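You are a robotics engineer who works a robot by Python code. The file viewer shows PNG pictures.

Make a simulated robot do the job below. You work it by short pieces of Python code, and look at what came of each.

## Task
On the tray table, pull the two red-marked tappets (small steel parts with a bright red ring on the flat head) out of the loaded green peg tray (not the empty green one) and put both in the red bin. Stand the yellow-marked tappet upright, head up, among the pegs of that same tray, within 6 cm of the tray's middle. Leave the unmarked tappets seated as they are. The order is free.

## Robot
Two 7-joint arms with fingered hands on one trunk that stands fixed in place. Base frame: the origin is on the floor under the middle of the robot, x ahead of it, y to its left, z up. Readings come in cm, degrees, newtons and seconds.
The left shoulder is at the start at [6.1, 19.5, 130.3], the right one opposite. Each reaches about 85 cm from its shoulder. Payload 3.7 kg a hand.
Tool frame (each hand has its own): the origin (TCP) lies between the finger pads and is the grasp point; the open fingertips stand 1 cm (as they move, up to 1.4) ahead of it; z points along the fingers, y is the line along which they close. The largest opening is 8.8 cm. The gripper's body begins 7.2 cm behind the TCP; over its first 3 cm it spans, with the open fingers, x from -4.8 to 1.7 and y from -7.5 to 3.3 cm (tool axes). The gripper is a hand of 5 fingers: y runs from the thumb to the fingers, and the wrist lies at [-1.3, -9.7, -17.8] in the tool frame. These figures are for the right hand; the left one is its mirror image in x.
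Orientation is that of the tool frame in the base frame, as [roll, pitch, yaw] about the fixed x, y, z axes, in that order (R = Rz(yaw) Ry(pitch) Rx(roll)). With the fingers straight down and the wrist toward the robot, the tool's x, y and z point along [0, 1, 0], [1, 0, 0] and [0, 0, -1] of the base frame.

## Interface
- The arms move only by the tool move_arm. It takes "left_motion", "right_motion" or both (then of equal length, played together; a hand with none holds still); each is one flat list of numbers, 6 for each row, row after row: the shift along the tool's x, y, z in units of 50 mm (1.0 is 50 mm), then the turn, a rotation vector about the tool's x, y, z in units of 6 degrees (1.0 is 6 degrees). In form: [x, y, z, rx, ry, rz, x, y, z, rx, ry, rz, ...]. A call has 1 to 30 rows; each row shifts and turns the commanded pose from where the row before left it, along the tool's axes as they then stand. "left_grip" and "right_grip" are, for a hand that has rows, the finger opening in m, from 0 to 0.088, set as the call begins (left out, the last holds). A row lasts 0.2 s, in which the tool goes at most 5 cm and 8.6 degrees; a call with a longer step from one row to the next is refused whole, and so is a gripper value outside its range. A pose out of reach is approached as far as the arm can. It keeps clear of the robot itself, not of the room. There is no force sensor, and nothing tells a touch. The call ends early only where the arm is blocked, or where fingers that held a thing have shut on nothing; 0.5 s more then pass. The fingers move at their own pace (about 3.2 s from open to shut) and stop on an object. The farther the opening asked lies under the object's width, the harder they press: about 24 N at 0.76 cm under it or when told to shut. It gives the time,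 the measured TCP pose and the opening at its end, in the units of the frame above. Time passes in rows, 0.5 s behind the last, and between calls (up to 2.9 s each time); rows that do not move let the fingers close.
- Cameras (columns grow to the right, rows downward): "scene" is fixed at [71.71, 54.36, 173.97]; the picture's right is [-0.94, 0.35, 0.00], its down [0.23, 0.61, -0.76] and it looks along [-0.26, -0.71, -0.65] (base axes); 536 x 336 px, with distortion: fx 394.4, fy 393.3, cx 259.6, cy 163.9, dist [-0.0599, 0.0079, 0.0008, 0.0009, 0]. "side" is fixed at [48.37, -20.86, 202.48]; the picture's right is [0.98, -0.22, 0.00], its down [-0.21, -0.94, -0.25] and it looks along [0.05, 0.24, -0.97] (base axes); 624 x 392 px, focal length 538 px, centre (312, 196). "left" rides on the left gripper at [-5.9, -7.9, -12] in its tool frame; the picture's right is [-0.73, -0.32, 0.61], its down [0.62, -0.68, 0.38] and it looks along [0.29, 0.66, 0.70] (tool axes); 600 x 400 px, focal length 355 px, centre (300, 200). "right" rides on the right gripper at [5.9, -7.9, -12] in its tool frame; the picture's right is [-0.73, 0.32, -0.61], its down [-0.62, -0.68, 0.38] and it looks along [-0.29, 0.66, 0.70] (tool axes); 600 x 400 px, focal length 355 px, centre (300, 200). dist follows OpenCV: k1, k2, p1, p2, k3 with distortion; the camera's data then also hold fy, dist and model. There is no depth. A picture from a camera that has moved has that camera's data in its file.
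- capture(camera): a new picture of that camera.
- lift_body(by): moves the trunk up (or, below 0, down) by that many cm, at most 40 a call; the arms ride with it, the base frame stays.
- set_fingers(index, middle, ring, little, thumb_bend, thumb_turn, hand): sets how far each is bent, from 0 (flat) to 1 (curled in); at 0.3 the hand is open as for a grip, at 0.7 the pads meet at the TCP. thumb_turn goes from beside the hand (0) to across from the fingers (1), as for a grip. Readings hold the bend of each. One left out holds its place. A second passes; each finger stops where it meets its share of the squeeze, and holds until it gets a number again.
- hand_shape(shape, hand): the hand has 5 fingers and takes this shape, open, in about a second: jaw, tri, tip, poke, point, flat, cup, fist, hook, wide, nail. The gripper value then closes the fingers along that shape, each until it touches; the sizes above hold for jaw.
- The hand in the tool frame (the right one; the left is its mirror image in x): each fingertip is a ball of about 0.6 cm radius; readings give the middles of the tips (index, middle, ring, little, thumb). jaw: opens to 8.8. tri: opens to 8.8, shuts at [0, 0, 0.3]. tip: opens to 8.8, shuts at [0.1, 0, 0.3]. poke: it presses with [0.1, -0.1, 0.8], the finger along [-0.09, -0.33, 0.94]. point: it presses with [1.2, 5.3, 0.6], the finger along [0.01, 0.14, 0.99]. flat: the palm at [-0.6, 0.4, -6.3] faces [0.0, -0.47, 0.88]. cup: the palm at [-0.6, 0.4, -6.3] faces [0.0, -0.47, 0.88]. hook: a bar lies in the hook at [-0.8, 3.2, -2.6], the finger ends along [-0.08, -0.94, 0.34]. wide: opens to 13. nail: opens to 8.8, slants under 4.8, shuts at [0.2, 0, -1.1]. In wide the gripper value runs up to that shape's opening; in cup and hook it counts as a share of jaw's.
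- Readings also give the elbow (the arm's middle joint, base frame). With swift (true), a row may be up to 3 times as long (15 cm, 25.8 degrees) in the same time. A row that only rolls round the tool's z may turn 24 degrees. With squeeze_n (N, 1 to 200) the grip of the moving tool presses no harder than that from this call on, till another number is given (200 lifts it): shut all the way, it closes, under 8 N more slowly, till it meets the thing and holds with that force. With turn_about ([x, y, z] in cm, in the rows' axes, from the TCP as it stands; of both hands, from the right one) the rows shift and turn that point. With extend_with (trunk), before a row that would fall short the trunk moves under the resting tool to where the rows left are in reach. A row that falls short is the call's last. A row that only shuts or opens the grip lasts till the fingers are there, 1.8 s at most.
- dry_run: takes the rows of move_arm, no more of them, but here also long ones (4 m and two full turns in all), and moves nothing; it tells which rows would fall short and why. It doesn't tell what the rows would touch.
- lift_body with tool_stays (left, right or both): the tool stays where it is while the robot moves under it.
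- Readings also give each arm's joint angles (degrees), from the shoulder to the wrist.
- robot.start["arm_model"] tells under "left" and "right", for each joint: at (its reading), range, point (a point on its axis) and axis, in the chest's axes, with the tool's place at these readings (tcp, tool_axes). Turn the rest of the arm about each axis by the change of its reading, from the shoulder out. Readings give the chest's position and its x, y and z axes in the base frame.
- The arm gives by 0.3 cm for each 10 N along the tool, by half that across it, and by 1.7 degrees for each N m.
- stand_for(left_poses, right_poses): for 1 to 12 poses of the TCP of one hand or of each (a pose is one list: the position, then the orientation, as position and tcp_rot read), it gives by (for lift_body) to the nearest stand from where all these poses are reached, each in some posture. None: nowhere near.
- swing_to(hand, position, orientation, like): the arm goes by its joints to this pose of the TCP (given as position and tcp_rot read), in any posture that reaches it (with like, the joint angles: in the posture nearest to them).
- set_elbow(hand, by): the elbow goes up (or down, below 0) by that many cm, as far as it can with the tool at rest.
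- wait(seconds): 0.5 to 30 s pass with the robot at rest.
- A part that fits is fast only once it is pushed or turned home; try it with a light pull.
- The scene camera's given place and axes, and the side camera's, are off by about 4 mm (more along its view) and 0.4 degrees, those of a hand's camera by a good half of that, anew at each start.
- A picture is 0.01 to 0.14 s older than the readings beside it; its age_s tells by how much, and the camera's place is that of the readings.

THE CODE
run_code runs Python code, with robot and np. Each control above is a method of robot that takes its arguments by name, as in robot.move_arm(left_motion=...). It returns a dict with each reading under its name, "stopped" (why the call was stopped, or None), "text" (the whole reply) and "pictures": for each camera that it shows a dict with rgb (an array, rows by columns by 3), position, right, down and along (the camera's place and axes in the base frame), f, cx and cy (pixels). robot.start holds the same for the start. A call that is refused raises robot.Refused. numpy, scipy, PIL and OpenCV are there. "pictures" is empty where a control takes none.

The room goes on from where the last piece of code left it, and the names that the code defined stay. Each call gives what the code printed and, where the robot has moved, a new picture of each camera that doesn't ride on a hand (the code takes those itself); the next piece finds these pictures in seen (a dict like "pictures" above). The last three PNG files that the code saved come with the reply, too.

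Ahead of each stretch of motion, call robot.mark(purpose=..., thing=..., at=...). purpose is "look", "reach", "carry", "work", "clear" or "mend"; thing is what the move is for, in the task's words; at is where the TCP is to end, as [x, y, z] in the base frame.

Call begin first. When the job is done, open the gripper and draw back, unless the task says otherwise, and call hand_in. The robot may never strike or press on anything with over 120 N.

Request:
begin()

```text
The code runs in /workdir/runs/start0.
t: 0.0
left_position: [35.47, 9.03, 128.99]
left_tcp_rot: [180.0, 0.0, 90.0]
left_finger_gap: 8.77
left_shape: jaw
left_bend: [0.3, 0.3, 0.3, 0.3, 0.3, 0.97]
left_fingertips: [[-0.53, 4.9, 0.2], [0.84, 5.04, 0.3], [2.26, 5.09, -0.01], [3.64, 4.77, -1.57], [-0.01, -4.95, 0.12]]
left_joint angles: [125.8, 45.1, -83.3, 140.7, 91.9, -94.6, 95.6]
left_elbow: [27.36, 41.05, 144.8]
right_position: [36.22, -23.3, 136.17]
right_tcp_rot: [-179.8, 0.0, 90.0]
right_finger_gap: 8.79
right_shape: jaw
right_bend: [0.3, 0.3, 0.3, 0.3, 0.3, 0.97]
right_fingertips: [[0.45, 4.88, 0.2], [-0.9, 4.99, 0.33], [-2.27, 5.09, -0.01], [-3.56, 4.79, -1.56], [-0.01, -5.01, 0.12]]
right_joint angles: [17.5, 130.3, 21.1, 131.5, -63.7, 62.3, -129.8]
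right_elbow: [3.44, -44.18, 152.58]
trunk travel left (down, up): [-31.9, 9.6]
chest position: [4.06, 0.05, 130.34]
chest axes: [[0.9993, -0.0002, -0.0374], [0.0002, 1.0, 0.0], [0.0374, 0.0, 0.9993]]
at 0 s; pictures: scene, side
```

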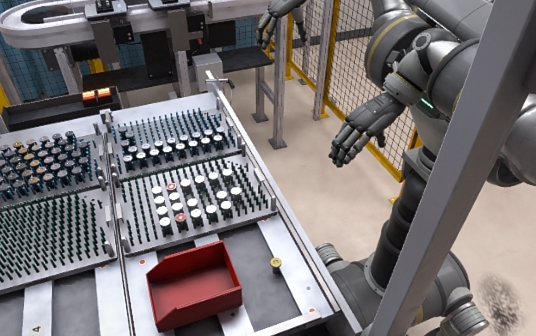

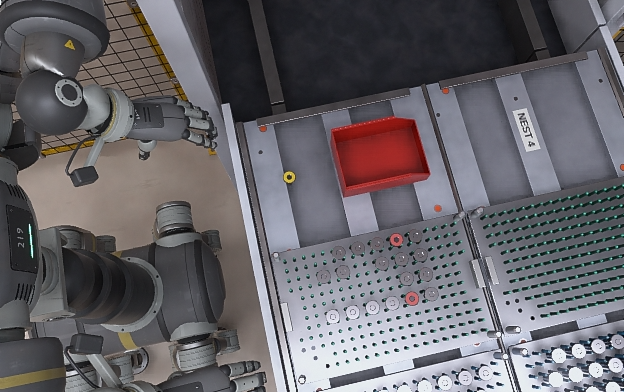

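```python
from PIL import Image
import cv2
print(robot.start.keys())
P=robot.start['pictures']
for k,v in P.items():
    print(k,{a:(b if a!='rgb' else b.shape) for a,b in v.items()})
print(robot.start['arm_model'])
def zoom(p,box,s,name):
    im=Image.fromarray(p['rgb'] if isinstance(p,dict) else p).crop(box)
    im=im.resize((im.width*s,im.height*s),Image.BICUBIC); im.save(name)
zoom(P['scene'],(100,130,330,336),5,'a.png')
zoom(P['side'],(250,100,510,392),4,'b.png')
```

```text
dict_keys(['stopped', 'text', 't', 'left_position', 'left_tcp_rot', 'left_finger_gap', 'left_shape', 'left_bend', 'left_fingertips', 'left_joint angles', 'left_elbow', 'right_position', 'right_tcp_rot', 'right_finger_gap', 'right_shape', 'right_bend', 'right_fingertips', 'right_joint angles', 'right_elbow', 'trunk travel left (down, up)', 'chest position', 'chest axes', 'pictures', 'arm_model'])
scene {'position': array([ 71.71,  54.36, 173.97]), 'right': array([-0.9369,  0.3497,  0.    ]), 'down': array([ 0.2284,  0.6119, -0.7572]), 'along': array([-0.2648, -0.7094, -0.6532]), 'f': 394.4, 'cx': 259.6, 'cy': 163.9, 'fy': 393.3, 'dist': array([-0.0599,  0.0079,  0.0008,  0.0009,  0.    ]), 'model': 'radial', 'age_s': 0.05, 'rgb': (336, 536, 3)}
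right {'position': array([ 28.24, -17.35, 148.36]), 'right': array([ 0.3255, -0.7264,  0.6053]), 'down': array([-0.6814, -0.624 , -0.3825]), 'along': array([ 0.6556, -0.2879, -0.6981]), 'f': 355.1, 'cx': 300.0, 'cy': 200.0, 'age_s': 0.03, 'rgb': (400, 600, 3)}
left {'position': array([ 27.48,   3.16, 140.99]), 'right': array([-0.3227, -0.7263, -0.607 ]), 'down': array([-0.6817,  0.6233, -0.3833]), 'along': array([ 0.6568,  0.29  , -0.6962]), 'f': 355.1, 'cx': 300.0, 'cy': 200.0, 'age_s': 0.055, 'rgb': (400, 600, 3)}
side {'position': array([ 48.37, -20.86, 202.48]), 'right': array([ 0.9751, -0.2217,  0.    ]), 'down': array([-0.2148, -0.945 , -0.2466]), 'along': array([ 0.0547,  0.2405, -0.9691]), 'f': 538.5, 'cx': 312.0, 'cy': 196.0, 'age_s': 0.048, 'rgb': (392, 624, 3)}
{'left': {'at': [125.81, 45.07, -83.32, 140.68, 91.86, -94.56, 95.61], 'range': [[-66.0, 170.0], [-23.0, 147.0], [-147.0, 147.0], [2.0, 144.0], [-164.0, 164.0], [-115.0, 115.0], [-172.0, 172.0]], 'point': [[2.0, 12.5, 0.0], [2.0, 19.5, 0.0], [7.72, 26.57, 4.13], [22.57, 40.96, 15.27], [23.59, 30.92, 17.24], [20.99, 10.2, 17.25], [24.46, 10.2, 12.99]], 'axis': [[0.0, -1.0, 0.0], [-0.5851, 0.0, 0.811], [-0.5727, -0.708, -0.4132], [0.6479, -0.0822, -0.7573], [0.1248, 0.9922, -0.0009], [-0.772, 0.0966, -0.6282], [-0.6312, 0.0001, 0.7757]], 'slides': [False, False, False, False, False, False, False], 'tcp': [31.33, 8.93, -0.15], 'tool_axes': [[-0.0009, 1.0, -0.0008], [0.9993, 0.0009, 0.0373], [0.0373, -0.0007, -0.9993]]}, 'right': {'at': [17.47, 130.3, 21.1, 131.54, -63.72, 62.27, -129.85], 'range': [[-66.0, 170.0], [-23.0, 147.0], [-147.0, 147.0], [2.0, 144.0], [-164.0, 164.0], [-115.0, 115.0], [-172.0, 172.0]], 'point': [[2.0, -12.5, 0.0], [2.0, -19.5, 0.0], [0.06, -27.11, 6.16], [-2.04, -44.18, 22.16], [6.34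, -38.75, 24.59], [21.65, -24.54, 24.52], [25.12, -24.54, 20.25]], 'axis': [[0.0, -1.0, 0.0], [-0.9539, 0.0, -0.3002], [-0.1942, -0.7626, 0.617], [-0.557, 0.6035, 0.5706], [0.7332, 0.68, -0.0034], [-0.5964, 0.6406, -0.4837], [0.6304, 0.0006, -0.7763]], 'slides': [False, False, False, False, False, False, False], 'tcp': [31.98, -23.27, 7.1], 'tool_axes': [[-0.0006, 1.0, 0.0004], [0.9993, 0.0006, 0.0363], [0.0363, 0.0004, -0.9993]]}}
at 0 s; pictures: a.png, b.png
```

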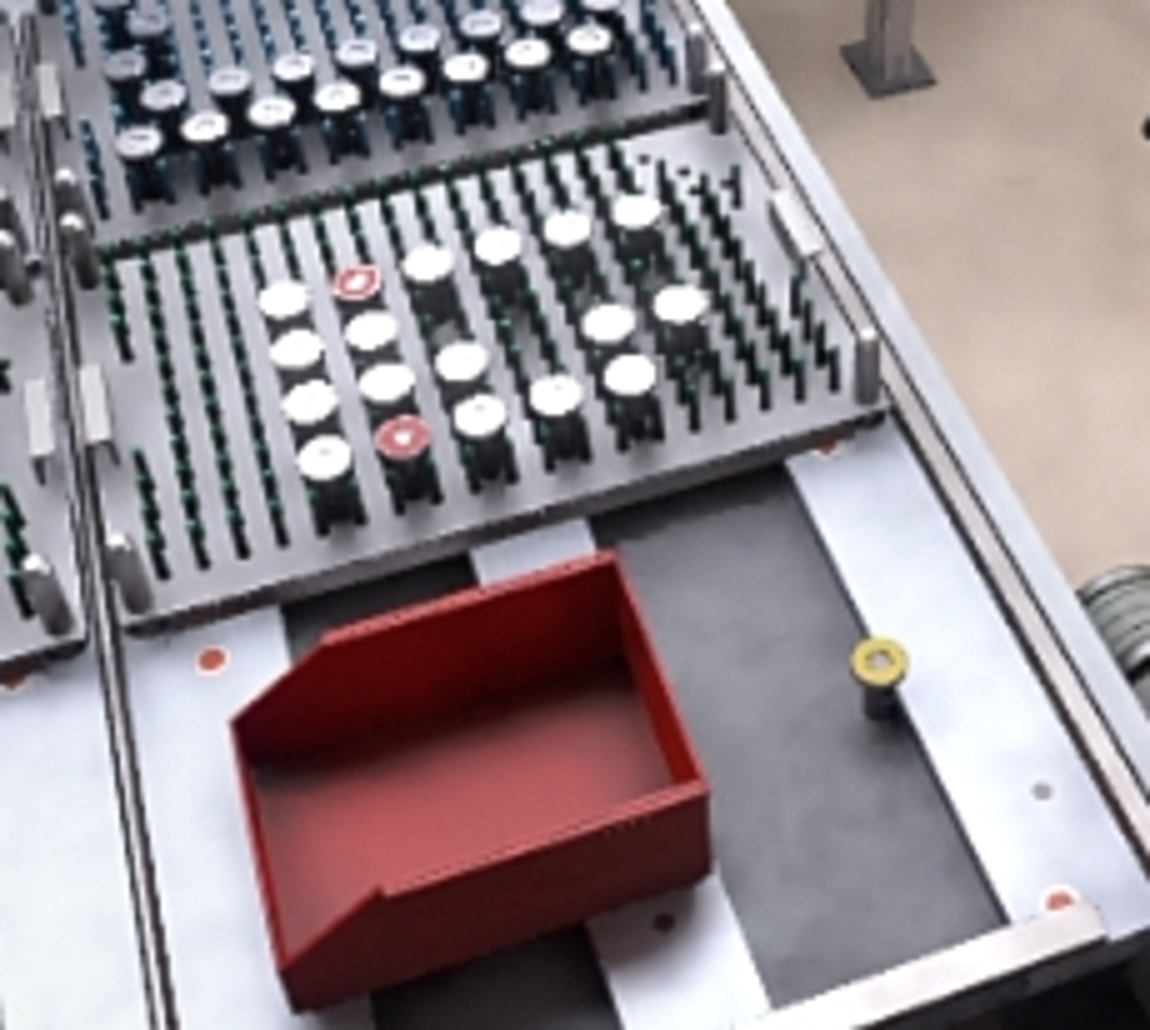

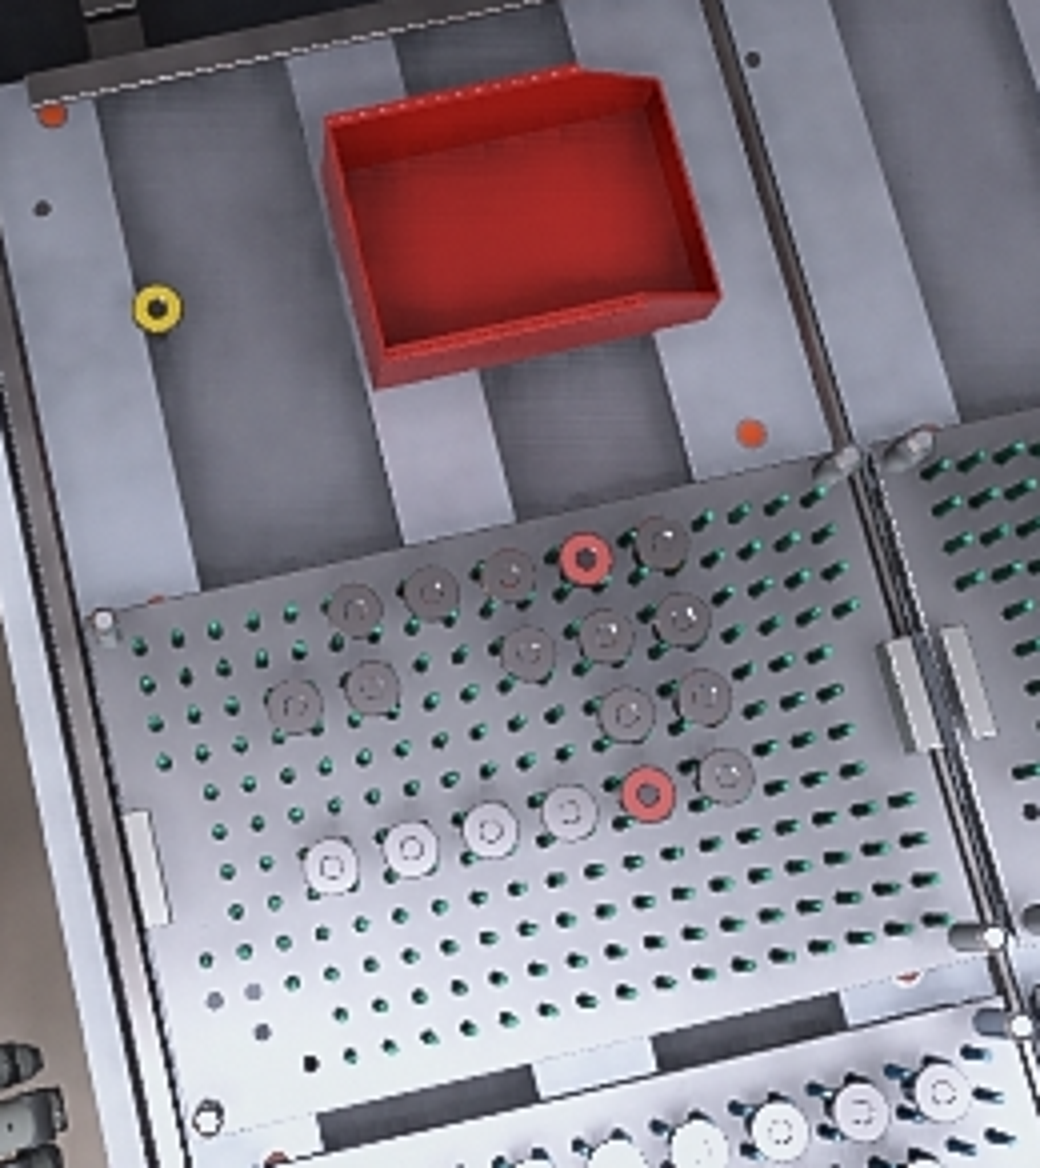

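```python
def ray(p,u,v):
    if 'dist' in p:
        K=np.array([[p['f'],0,p['cx']],[0,p['fy'],p['cy']],[0,0,1]])
        x,y=cv2.undistortPoints(np.array([[[u,v]]],float),K,np.array(p['dist']))[0,0]
    else: x,y=(u-p['cx'])/p['f'],(v-p['cy'])/p['f']
    d=np.array(p['along'])+x*np.array(p['right'])+y*np.array(p['down'])
    return np.array(p['position']),d/np.linalg.norm(d)
def tri(*obs):
    A=np.zeros((3,3));b=np.zeros(3);rs=[ray(*o) for o in obs]
    for o,d in rs:
        M=np.eye(3)-np.outer(d,d);A+=M;b+=M@o
    X=np.linalg.solve(A,b)
    return X,[np.linalg.norm(np.cross(X-o,d)) for o,d in rs]
def onz(p,u,v,z):
    o,d=ray(p,u,v);return o+d*(z-o[2])/d[2]
def proj(p,X):
    X=np.array(X,float)-p['position']
    x,y,z=X@p['right'],X@p['down'],X@p['along'];x=x/z;y=y/z
    if 'dist' in p:
        k1,k2,p1,p2,k3=p['dist'];r=x*x+y*y;c=1+k1*r+k2*r*r
        x,y=x*c+2*p1*x*y+p2*(r+2*x*x),y*c+p1*(r+2*y*y)+2*p2*x*y
        return np.stack([p['cx']+p['f']*x,p['cy']+p['fy']*y],-1)
    return np.stack([p['cx']+p['f']*x,p['cy']+p['f']*y],-1)
np.set_printoptions(precision=2,suppress=True,linewidth=150)
sc=lambda u,v:(P['scene'],100+u/5-.5,130+v/5-.5)
sd=lambda u,v:(P['side'],250+u/4-.5,100+v/4-.5)
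pts={'yel':((879,661),(157,309)),'r1':((403,437),(586,559)),'r2':((357,282),(648,794)),
'a':((324,457),(661,543)),'b':((480,415),(508,575)),'c':((556,395),(432,592)),'d':((630,375),(355,609)),
'e':((680,303),(295,705)),'f':((609,322),(372,688)),'g':((636,211),(331,866)),'h':((567,229),(411,848)),'i':((498,246),(490,830)),'j':((428,263),(569,811)),'k':((284,299),(727,776)),
'l':((461,360),(528,653)),'m':((386,381),(605,635)),'n':((371,330),(627,714)),
'dot1':((211,660),(751,434)),'dot2':((1060,903),(52,115)),'hole':((1042,791),(42,209)),
'binA':((612,553),(381,357)),'binB':((706,788),(327,119)),'binC':((233,720),(720,294)),'binD':((281,970),(659,78)),
'post1':((868,333),(103,621)),'post2':((119,540),(846,460)),'post3':((716,68),(208,1118)),'post4':((72,222),(993,937))}
for k,(a,b) in pts.items():
    X,e=tri(sc(*a),sd(*b));print(k,X,np.round(e,2))
Image.fromarray(P['left']['rgb']).resize((1200,800),Image.BICUBIC).save('a.png')
Image.fromarray(P['right']['rgb']).resize((1200,800),Image.BICUBIC).save('b.png')
```

```text
yel [ 50.72   8.53 102.76] [0.26 0.26]
r1 [ 67.3   -8.26 105.95] [0.44 0.44]
r2 [ 67.29 -19.02 106.08] [0.49 0.49]
a [ 70.88  -8.3  105.93] [0.49 0.49]
b [ 63.66  -8.22 106.11] [0.45 0.45]
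c [ 60.08  -8.21 106.14] [0.41 0.41]
d [ 56.5   -8.2  106.19] [0.4 0.4]
e [ 52.87 -11.8  106.38] [0.38 0.38]
f [ 56.43 -11.82 106.29] [0.42 0.42]
g [ 52.88 -18.96 106.4 ] [0.44 0.44]
h [ 56.51 -18.98 106.28] [0.48 0.48]
i [ 60.09 -19.   106.23] [0.5 0.5]
j [ 63.68 -18.97 106.25] [0.5 0.5]
k [ 70.9  -19.03 106.11] [0.5 0.5]
l [ 63.67 -11.85 106.22] [0.49 0.49]
m [ 67.28 -11.82 106.12] [0.5 0.5]
n [ 67.3  -15.43 106.11] [0.49 0.49]
dot1 [ 77.84  -3.33 100.29] [0.45 0.45]
dot2 [ 47.7   20.37 100.43] [0.2 0.2]
hole [ 46.21  15.55 100.54] [0.19 0.19]
binA [ 60.37   2.61 107.41] [0.51 0.51]
binB [ 60.41  14.53 107.29] [0.27 0.27]
binC [ 77.14   2.95 104.09] [0.37 0.37]
binD [ 77.24  14.35 103.8 ] [0.27 0.27]
post1 [ 45.29  -6.32 106.84] [0.32 0.32]
post2 [ 80.18  -6.46 106.08] [0.52 0.52]
post3 [ 45.46 -27.91 107.21] [0.49 0.49]
post4 [ 80.25 -28.2  106.35] [0.56 0.56]
at 0 s; pictures: a.png, b.png
```

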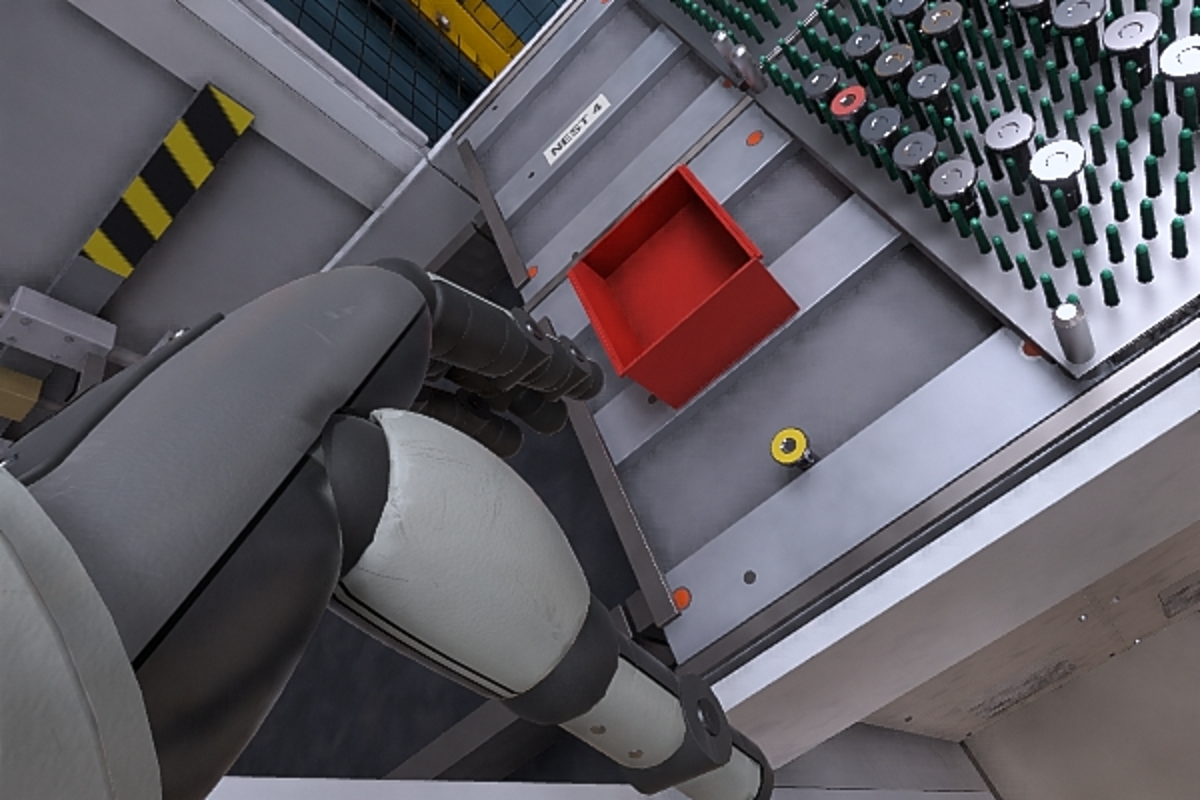

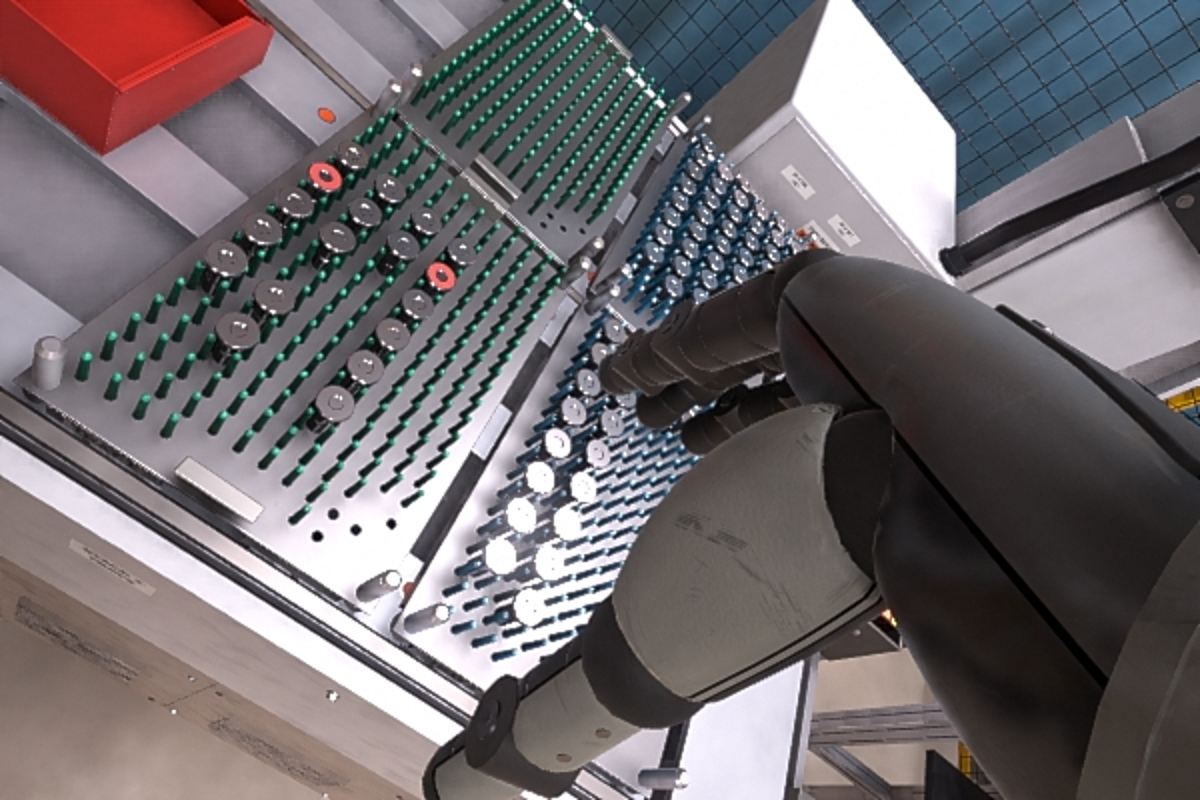

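```python
zoom(P['left'],(370,0,600,200),6,'a.png')
zoom(P['right'],(0,30,300,310),4,'b.png')
zoom(P['left'],(370,200,420,250),16,'c.png')
```

```text
at 0 s; pictures: a.png, b.png, c.png
```

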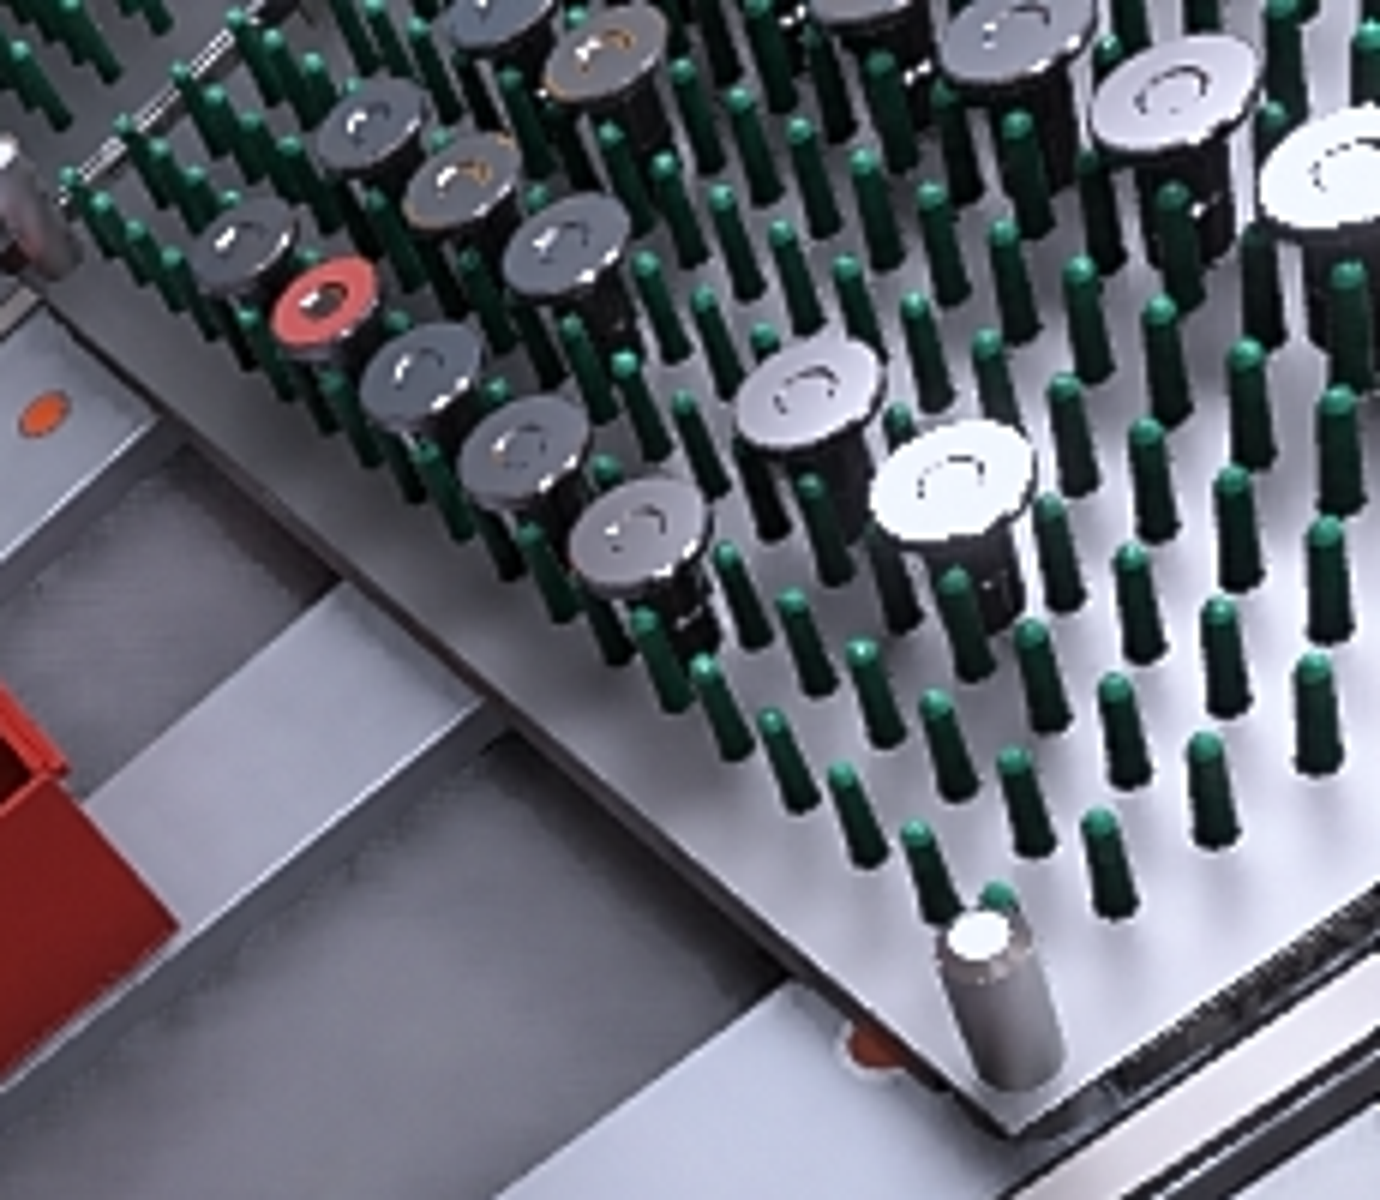

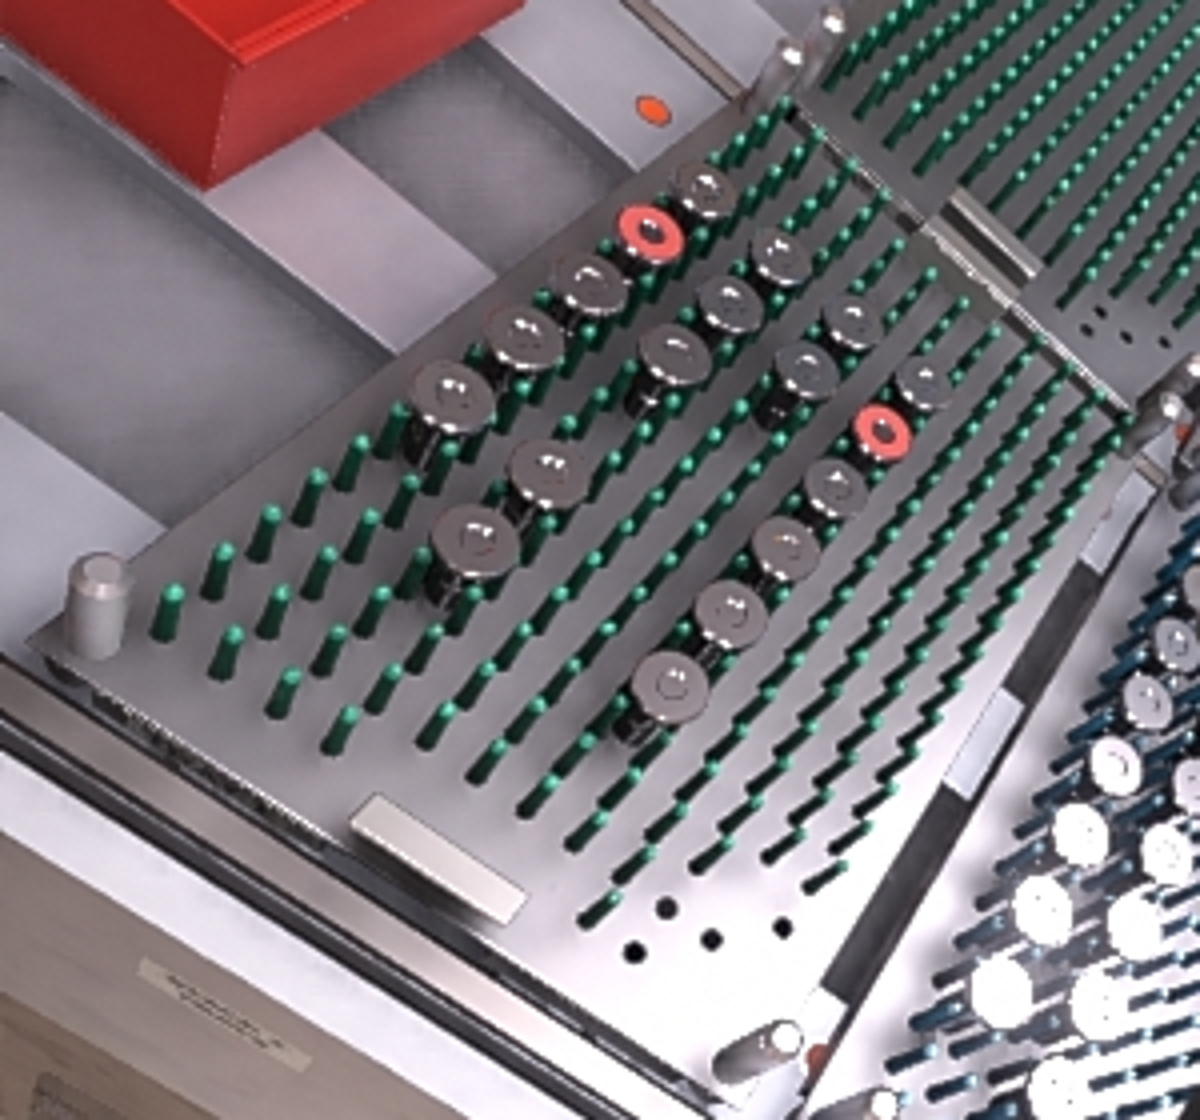

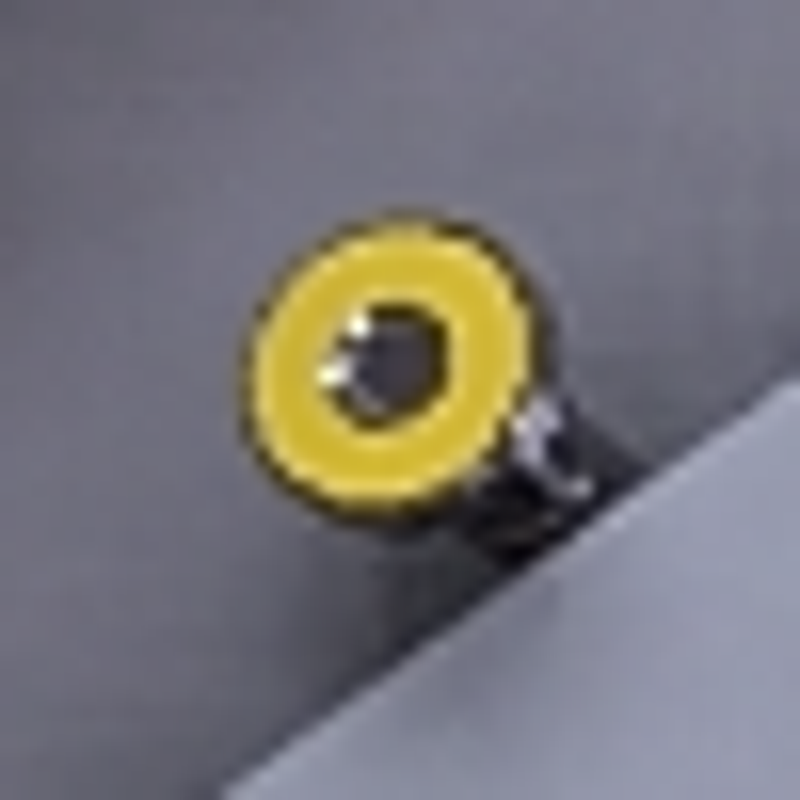

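```python
from scipy.optimize import least_squares
from scipy.spatial.transform import Rotation as Rot
obs=[]
for k,(a,b) in pts.items():
    obs.append(('scene',k,100+a[0]/5-.5,130+a[1]/5-.5)); obs.append(('side',k,250+b[0]/4,100+b[1]/4))
L={'a':(245,243),'r1':(324,300),'b':(421,373),'c':(523,448),'d':(640,530),'e':(952,480),'f':(809,392),'l':(567,244),'m':(464,179),'n':(606,51),'h':(1175,92),'dot1':(44,415),'post1':(978,935)}
for k,(u,v) in L.items(): obs.append(('left',k,370+u/6,v/6))
obs+= [('left','yel',370+390/16,200+366/16),('left','hole',750/2,577/2),('left','binA',757/2,258/2),('left','binB',621/2,375/2),('left','binC',681/2,166/2),('left','binD',568/2,274/2)]
Rr={'a':(706,190),'r1':(651,234),'b':(590,283),'c':(525,336),'d':(453,396),'e':(476,540),'f':(549,471),'l':(675,354),'m':(730,303),'n':(806,370),'k':(924,384),'r2':(883,432),'j':(836,487),'i':(786,547),'h':(731,613),'g':(671,686),'dot1':(653,110),'post1':(101,570),'post3':(786,1036),'binA':(236,60)}
for k,(u,v) in Rr.items(): obs.append(('right',k,u/4,30+v/4))
names=list(pts); cams=['scene','side','left','right']
def corr(p,c):
    A=np.array([p['right'],p['down'],p['along']]).T
    u,s,vt=np.linalg.svd(A);A=u@vt
    q=dict(p);q['position']=np.array(p['position'])+A@c[:3]
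    B=A@Rot.from_rotvec(np.radians(c[3:])).as_matrix()
    q['right'],q['down'],q['along']=B.T
    return q
X0=np.array([tri(sc(*pts[k][0]),sd(*pts[k][1]))[0] for k in names])
heads=list('abcdefghijklmn')+['r1','r2']
def res(x):
    C=x[:24].reshape(4,6);X=x[24:].reshape(-1,3)
    Q={c:corr(P[c],C[i]) for i,c in enumerate(cams)}
    r=[]
    for c,k,u,v in obs:
        r+=list((proj(Q[c],X[names.index(k)])-[u,v])/(0.3 if k in heads+['yel','dot1','hole'] else 1.0))
    for i in range(4):
        r+=list(C[i]/([.4,.4,.6,.4,.4,.4] if i<2 else [.22,.22,.3,.25,.25,.25]))
    z=np.array([X[names.index(k),2] for k in heads]); r+=list((z-z.mean())/0.03)
    return np.array(r)
s=least_squares(res,np.r_[np.zeros(24),X0.ravel()])
C=s.x[:24].reshape(4,6);XX=dict(zip(names,s.x[24:].reshape(-1,3)))
print(C,np.sqrt(np.mean(s.fun**2)))
cov=np.linalg.inv(s.jac.T@s.jac);sg=np.sqrt(np.diag(cov))[24:].reshape(-1,3)
for i,k in enumerate(names):print(k,XX[k],sg[i])
CC=dict(zip(cams,C));Q={c:corr(P[c],CC[c]) for c in cams}
```

```text
[[ 0.29  0.31  0.42 -0.32  0.22  0.29]
 [ 0.01  0.12 -0.34  0.39  0.04 -0.18]
 [-0.1   0.01 -0.16  0.25 -0.16 -0.02]
 [ 0.06 -0.02  0.23 -0.14  0.07 -0.14]] 0.5802644881592294
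yel [ 50.76   9.21 102.48] [0.22 0.2  0.34]
r1 [ 67.31  -7.69 105.64] [0.28 0.2  0.33]
r2 [ 67.27 -18.52 105.64] [0.29 0.22 0.33]
a [ 70.85  -7.73 105.62] [0.3  0.2  0.33]
b [ 63.62  -7.67 105.63] [0.26 0.2  0.33]
c [ 60.05  -7.65 105.63] [0.25 0.19 0.33]
d [ 56.44  -7.68 105.63] [0.23 0.19 0.33]
e [ 52.82 -11.27 105.65] [0.22 0.19 0.33]
f [ 56.4  -11.27 105.65] [0.24 0.19 0.33]
g [ 52.8  -18.5  105.64] [0.23 0.21 0.33]
h [ 56.42 -18.49 105.63] [0.24 0.21 0.33]
i [ 60.03 -18.5  105.64] [0.25 0.21 0.33]
j [ 63.64 -18.49 105.64] [0.27 0.22 0.33]
k [ 70.85 -18.55 105.63] [0.3  0.22 0.33]
l [ 63.62 -11.29 105.64] [0.27 0.2  0.33]
m [ 67.24 -11.3  105.64] [0.28 0.2  0.33]
n [ 67.24 -14.91 105.63] [0.28 0.21 0.33]
dot1 [ 77.81  -2.71 100.22] [0.34 0.22 0.37]
dot2 [ 47.75  21.07 100.24] [0.27 0.28 0.49]
hole [ 46.26  16.22 100.26] [0.21 0.22 0.35]
binA [ 60.35   3.3  107.03] [0.27 0.21 0.35]
binB [ 60.41  15.2  107.1 ] [0.27 0.24 0.36]
binC [ 77.13   3.4  103.93] [0.35 0.24 0.39]
binD [ 77.02  15.54 104.14] [0.35 0.26 0.38]
post1 [ 45.25  -5.66 106.22] [0.21 0.19 0.36]
post2 [ 80.13  -5.9  105.9 ] [0.37 0.27 0.45]
post3 [ 45.26 -27.62 106.18] [0.24 0.26 0.45]
post4 [ 80.2  -27.74 105.93] [0.39 0.31 0.5 ]
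at 0 s; pictures: none, as the robot has not moved
```

```python
lz=lambda u,v:(Q['left'],370+u/6,v/6)
rz=lambda u,v:(Q['right'],u/4,30+v/4)
for a,b in [((916,834),(225,552)),((940,910),(214,592)),((1099,824),(233,634)),((1116,903),(222,672)),((1205,747),(292,677)),((1216,831),(277,712)),((1010,1130),(24,642))]:
    print(tri(lz(*a),rz(*b)))
def overlay(p,box,s,name,circles=[],points=[]):
    im=np.array(Image.fromarray(p['rgb']).crop(box).resize(((box[2]-box[0])*s,(box[3]-box[1])*s),Image.BICUBIC))
    t=np.linspace(0,2*np.pi,48)
    for c,r,col in circles:
        X=np.array(c)+r*np.c_[np.cos(t),np.sin(t),0*t]
        uv=(proj(p,X)-box[:2])*s
        cv2.polylines(im,[np.round(uv*16).astype(np.int32)],True,col,1,cv2.LINE_AA,4)
    for c,col in points:
        uv=(proj(p,c)-box[:2])*s; cv2.circle(im,tuple(int(round(a)) for a in uv),3,col,-1)
    Image.fromarray(im).save(name)
ci=[]
for k in 'efdh':
    ci+=[(XX[k],1.25,(255,0,0)),(XX[k]-[0,0,3.5],.75,(255,255,0))]
overlay(Q['left'],(450,0,600,130),8,'a.png',ci)
overlay(Q['left'],(370,200,420,250),16,'b.png',[(XX['yel'],1.25,(255,0,0)),(XX['yel']-[0,0,3.5],.75,(255,255,0))])
overlay(Q['scene'],(255,245,295,285),16,'c.png',[(XX['yel'],1.25,(255,0,0)),(XX['yel']-[0,0,3.5],.75,(255,255,0))])
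help(robot.move_arm); help(robot.dry_run); help(robot.hand_shape)
```

```text
(array([ 48.39,  -6.75, 104.39]), [np.float64(0.01677009201847593), np.float64(0.01677009201849366)])
(array([ 48.44,  -6.74, 101.63]), [np.float64(0.02689563186323245), np.float64(0.02689563186321054)])
(array([ 46.55,  -8.54, 104.41]), [np.float64(0.009908471756223402), np.float64(0.009908471756212577)])
(array([ 46.59,  -8.56, 101.64]), [np.float64(0.02927932913704488), np.float64(0.029279329137029214)])
(array([ 46.55, -10.39, 104.35]), [np.float64(0.040657225868536), np.float64(0.040657225868536796)])
(array([ 46.55, -10.39, 101.65]), [np.float64(0.06584258102397857), np.float64(0.06584258102397668)])
(array([ 44.21,  -4.69, 101.81]), [np.float64(0.09074238156889185), np.float64(0.09074238156889429)])
Help on function call in module __main__:

call(**given)

Help on function call in module __main__:

call(**given)

Help on function call in module __main__:

call(**given)
at 0 s; pictures: a.png, b.png, c.png
```

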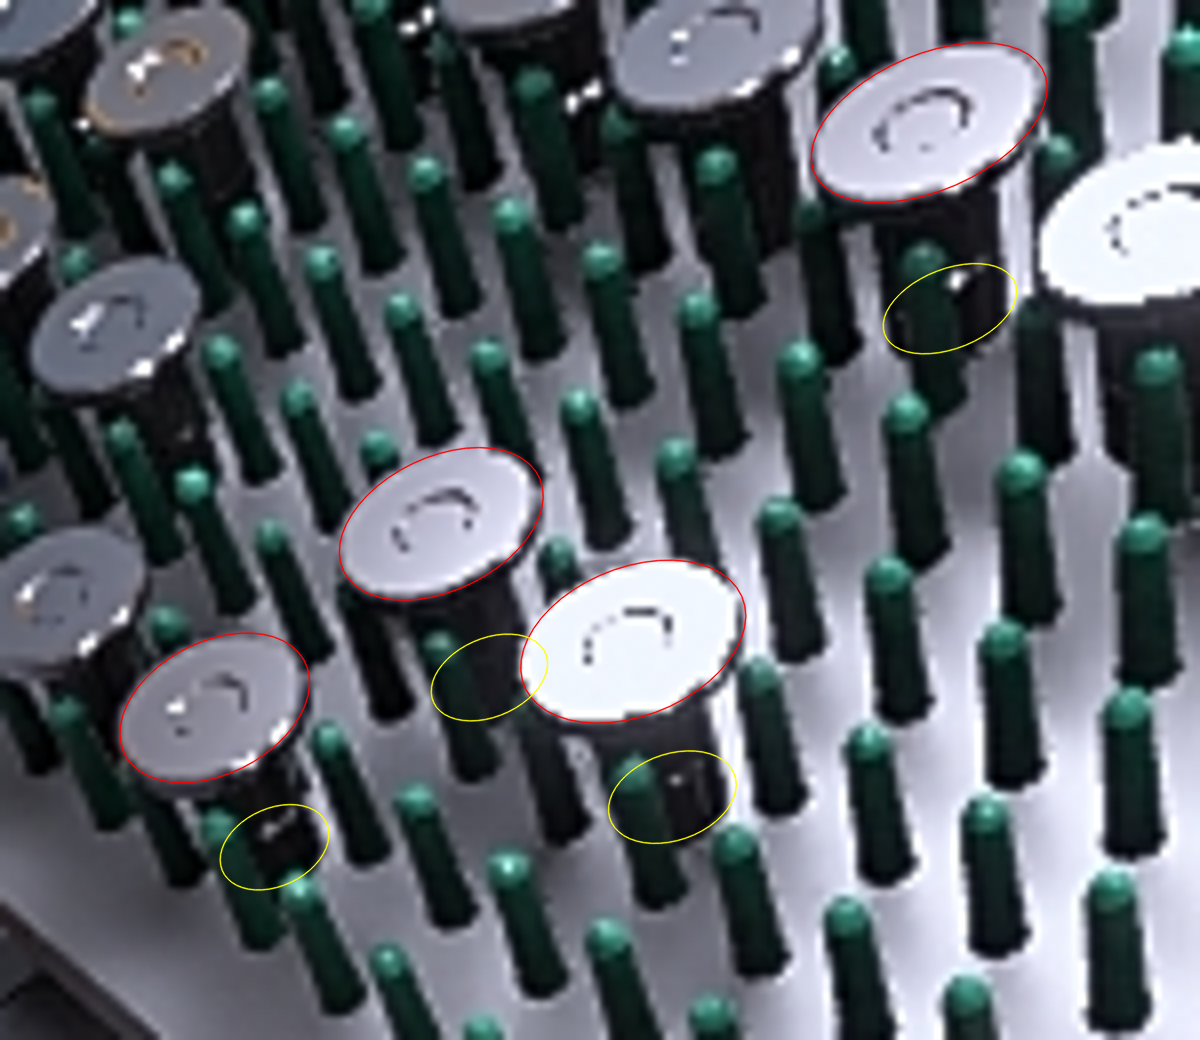

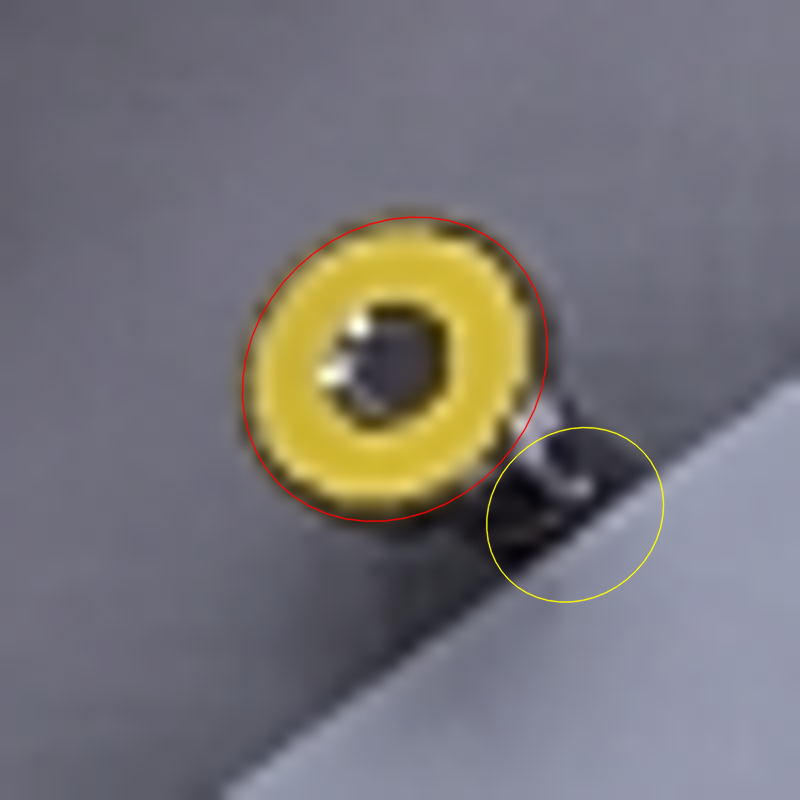

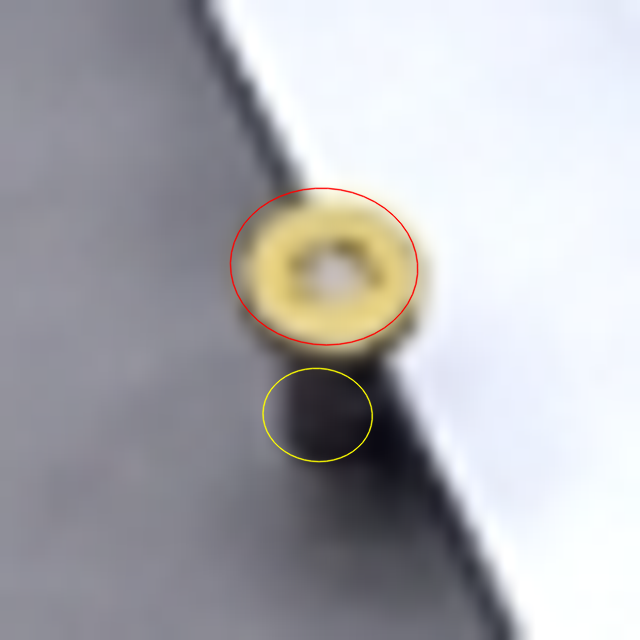

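```python
def Rh(h): return Rot.from_euler('xyz',[180,0,90+h],degrees=True)
cmd={h:(np.array(robot.start[h+'_position'],float),Rot.from_euler('xyz',robot.start[h+'_tcp_rot'],degrees=True)) for h in ('left','right')}
def rows_of(start,poses):
    p,R=start;out=[]
    for q,S in poses:
        out+=list(R.inv().apply(np.array(q,float)-p)/5)+list((R.inv()*S).as_rotvec(degrees=True)/6)
        p,R=np.array(q,float),S
    return [float(a) for a in out]
def dry(h,poses):
    r=robot.dry_run(**{h+'_motion':rows_of(cmd[h],poses)});print(h,r['text'],'\n');return r
dry('right',[([67.3,-7.7,112],Rh(54)),([67.3,-7.7,106],Rh(54)),([67.3,-7.7,114],Rh(54)),([67,9,114],Rh(40)),([67,9,105],Rh(40))])
dry('right',[([67.3,-18.5,112],Rh(-54)),([67.3,-18.5,106],Rh(-54)),([67.3,-18.5,114],Rh(-54)),([67,9,114],Rh(20)),([67,9,105],Rh(20))])
dry('left',[([50.8,9.2,110],Rh(-20)),([50.8,9.2,103],Rh(-20)),([50.8,9.2,112],Rh(-20)),([60,-14.9,112],Rh(-20)),([60,-14.9,106],Rh(-20)),([60,-14.9,110],Rh(-20)),([67.3,-18.5,110],Rh(-54)),([67.3,-18.5,106],Rh(-54))])
print(robot.stand_for(left_poses=[[67.3,-18.5,106,180,0,36]])['text'])
```

```text
right right hand would fall short: row 1, 2, 3, 4, 5 (row 1: joint 1, 7 at its end (1 is at the shoulder); short by 8.7 cm and 12.0 degrees; another posture of the arm reaches the last pose; with extend_with the robot looks for a place from which the rows are in reach)
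right fingertips at the last pose, as now bent (base frame): [[70.6, 12.6, 105.0], [71.6, 11.6, 104.9], [72.5, 10.5, 105.2], [73.2, 9.4, 106.8], [63.3, 5.8, 105.0]] 

right right hand would fall short: row 1, 2, 3, 4, 5 (row 1: joint 1, 2 at its end (1 is at the shoulder); short by 6.8 cm and 9.0 degrees; another posture of the arm reaches the last pose; with extend_with the robot looks for a place from which the rows are in reach)
right fingertips at the last pose, as now bent (base frame): [[71.6, 11.2, 105.0], [72.2, 9.9, 104.9], [72.7, 8.6, 105.2], [72.9, 7.3, 106.8], [62.5, 7.3, 105.0]] 

left every row is in reach
left fingertips at the last pose, as now bent (base frame): [[69.8, -22.8, 105.8], [70.9, -22.1, 105.7], [72.1, -21.3, 106.0], [73.0, -20.4, 107.6], [64.3, -14.5, 105.9]] 

by: -30.0
at 0 s; pictures: scene, side
```

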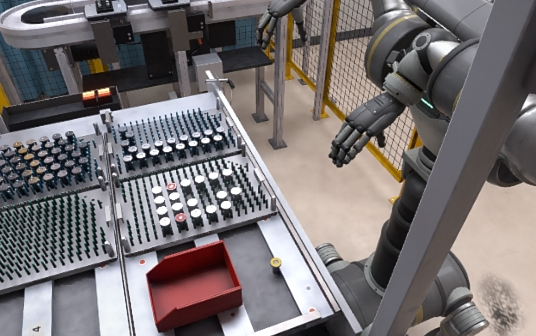

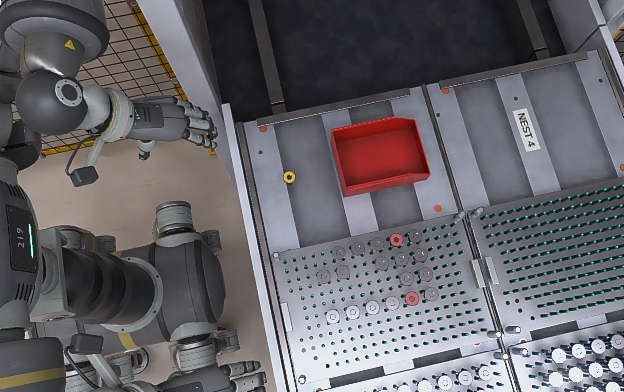

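```python
AM=robot.start['arm_model']
chp=np.array(robot.start['chest position']);chA=np.array(robot.start['chest axes']).T
def fk(h,q):
    m=AM[h];R=np.eye(3);t=np.zeros(3);J=[]
    for i in range(7):
        p=np.array(m['point'][i]);a=np.array(m['axis'][i]);a/=np.linalg.norm(a)
        J.append(chp+chA@(R@p+t))
        Ri=Rot.from_rotvec(a*np.radians(q[i]-m['at'][i])).as_matrix()
        t=t+R@(p-Ri@p);R=R@Ri
    return chp+chA@(R@np.array(m['tcp'])+t),Rot.from_matrix(chA@R@np.array(m['tool_axes']).T),np.array(J)
def ik(h,p,R,q0,w=0.002):
    lo,hi=np.array(AM[h]['range']).T
    def f(q):
        a,b,_=fk(h,q);return np.r_[a-p,(b*R.inv()).as_rotvec(degrees=True)*.5,w*(q-q0)]
    s=least_squares(f,np.clip(q0,lo+1,hi-1),bounds=(lo,hi));return s.x,np.linalg.norm(s.fun[:6])
for h in ('left','right'):
    a,b,J=fk(h,AM[h]['at']);print(a,b.as_euler('xyz',degrees=True),J[3])
q=np.array(AM['left']['at'])
for p,hd in [([43,9,120],-10),([50.8,9.2,110],-20),([50.8,9.2,103],-20),([60,-14.9,112],-20),([60,-14.9,106],-20),([67.3,-18.5,110],-54),([67.3,-18.5,106],-54),([67,9,114],-30),([67,9,105],-30)]:
    q,e=ik('left',np.array(p),Rh(hd),q);print(p,hd,q,round(e,2),fk('left',q)[2][3])
rng=np.random.default_rng(0)
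lo,hi=np.array(AM['right']['range']).T
for p,hd in [([67.3,-7.7,112],54),([67.3,-18.5,112],-54)]:
    print(p,hd)
    for i in range(14):
        q0=rng.uniform(lo,hi) if i else np.array(AM['right']['at'])
        q,e=ik('right',np.array(p),Rh(hd),q0)
        if e<.2:print(q,fk('right',q)[2][3])
```

```text
[ 35.36   8.97 129.02] [-179.99    0.04   90.04] [ 27.19  41.01 144.76]
[ 36.28 -23.23 136.24] [-179.94   -0.02   90.02] [  2.84 -44.13 152.56]
[43, 9, 120] -10 [111.75  48.38 -94.75 136.03  69.72 -80.2   80.78] 0.0 [ 29.08  42.44 138.2 ]
[50.8, 9.2, 110] -20 [  99.25   47.16 -103.01  121.4    56.56  -61.39   64.99] 0.0 [ 30.73  41.96 132.66]
[50.8, 9.2, 103] -20 [  90.92   45.87 -106.15  118.93   45.34  -57.41   69.07] 0.0 [ 31.28  41.43 128.89]
[60, -14.9, 112] -20 [ 95.31   2.47 -95.35  75.57  62.45 -65.04  61.18] 0.0 [ 39.41  17.99 131.83]
[60, -14.9, 106] -20 [ 90.05   1.84 -98.75  74.28  57.2  -60.88  63.87] 0.0 [ 39.39  17.65 128.59]
[67.3, -18.5, 110] -54 [ 86.28 -16.2  -75.2   24.39  83.12 -55.86 -17.45] 0.01 [ 37.13   7.47 127.85]
[67.3, -18.5, 106] -54 [ 82.99 -18.57 -75.12  18.97  83.35 -52.42 -21.82] 0.0 [ 36.42   6.19 126.15]
[67, 9, 114] -30 [ 83.55  31.23 -73.1   78.42  70.14 -64.89  16.54] 0.0 [ 35.81  34.35 126.65]
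[67, 9, 105] -30 [ 75.71  30.92 -75.87  76.81  65.07 -56.25  16.77] 0.0 [ 35.1   34.15 122.47]
[67.3, -7.7, 112] 54
[ 118.19   15.28 -147.     67.13   -9.5    32.48  128.72] [ 36.39 -26.66 142.29]
[118.2  -22.5  147.    67.15 -92.86 -59.81 -95.59] [ 35.35  -8.24 141.79]
[117.84 -23.   145.9   67.15 -91.91 -60.46 -95.63] [ 35.33  -8.01 141.59]
[  59.98   -9.76    9.61   67.12 -164.    100.84  132.68] [ 35.47 -14.31 115.26]
[ 63.56  12.69 -27.82  67.15  53.54 -86.73 -27.16] [ 36.1  -25.4  116.91]
[67.3, -18.5, 112] -54
[  56.49   -8.08   -3.13   72.72  -35.56 -104.57   45.71] [ 34.56 -14.62 113.51]
[ 114.82   17.76 -133.04   72.71   85.13  -72.62  107.36] [ 36.7  -27.52 140.85]
[ 103.75   24.28 -111.33   72.69 -111.31   85.42  -75.69] [ 37.11 -30.6  135.52]
[  58.04    0.94  -16.28   72.71  -20.18 -109.2    54.83] [ 35.23 -19.17 113.99]
at 0 s; pictures: none, as the robot has not moved
```

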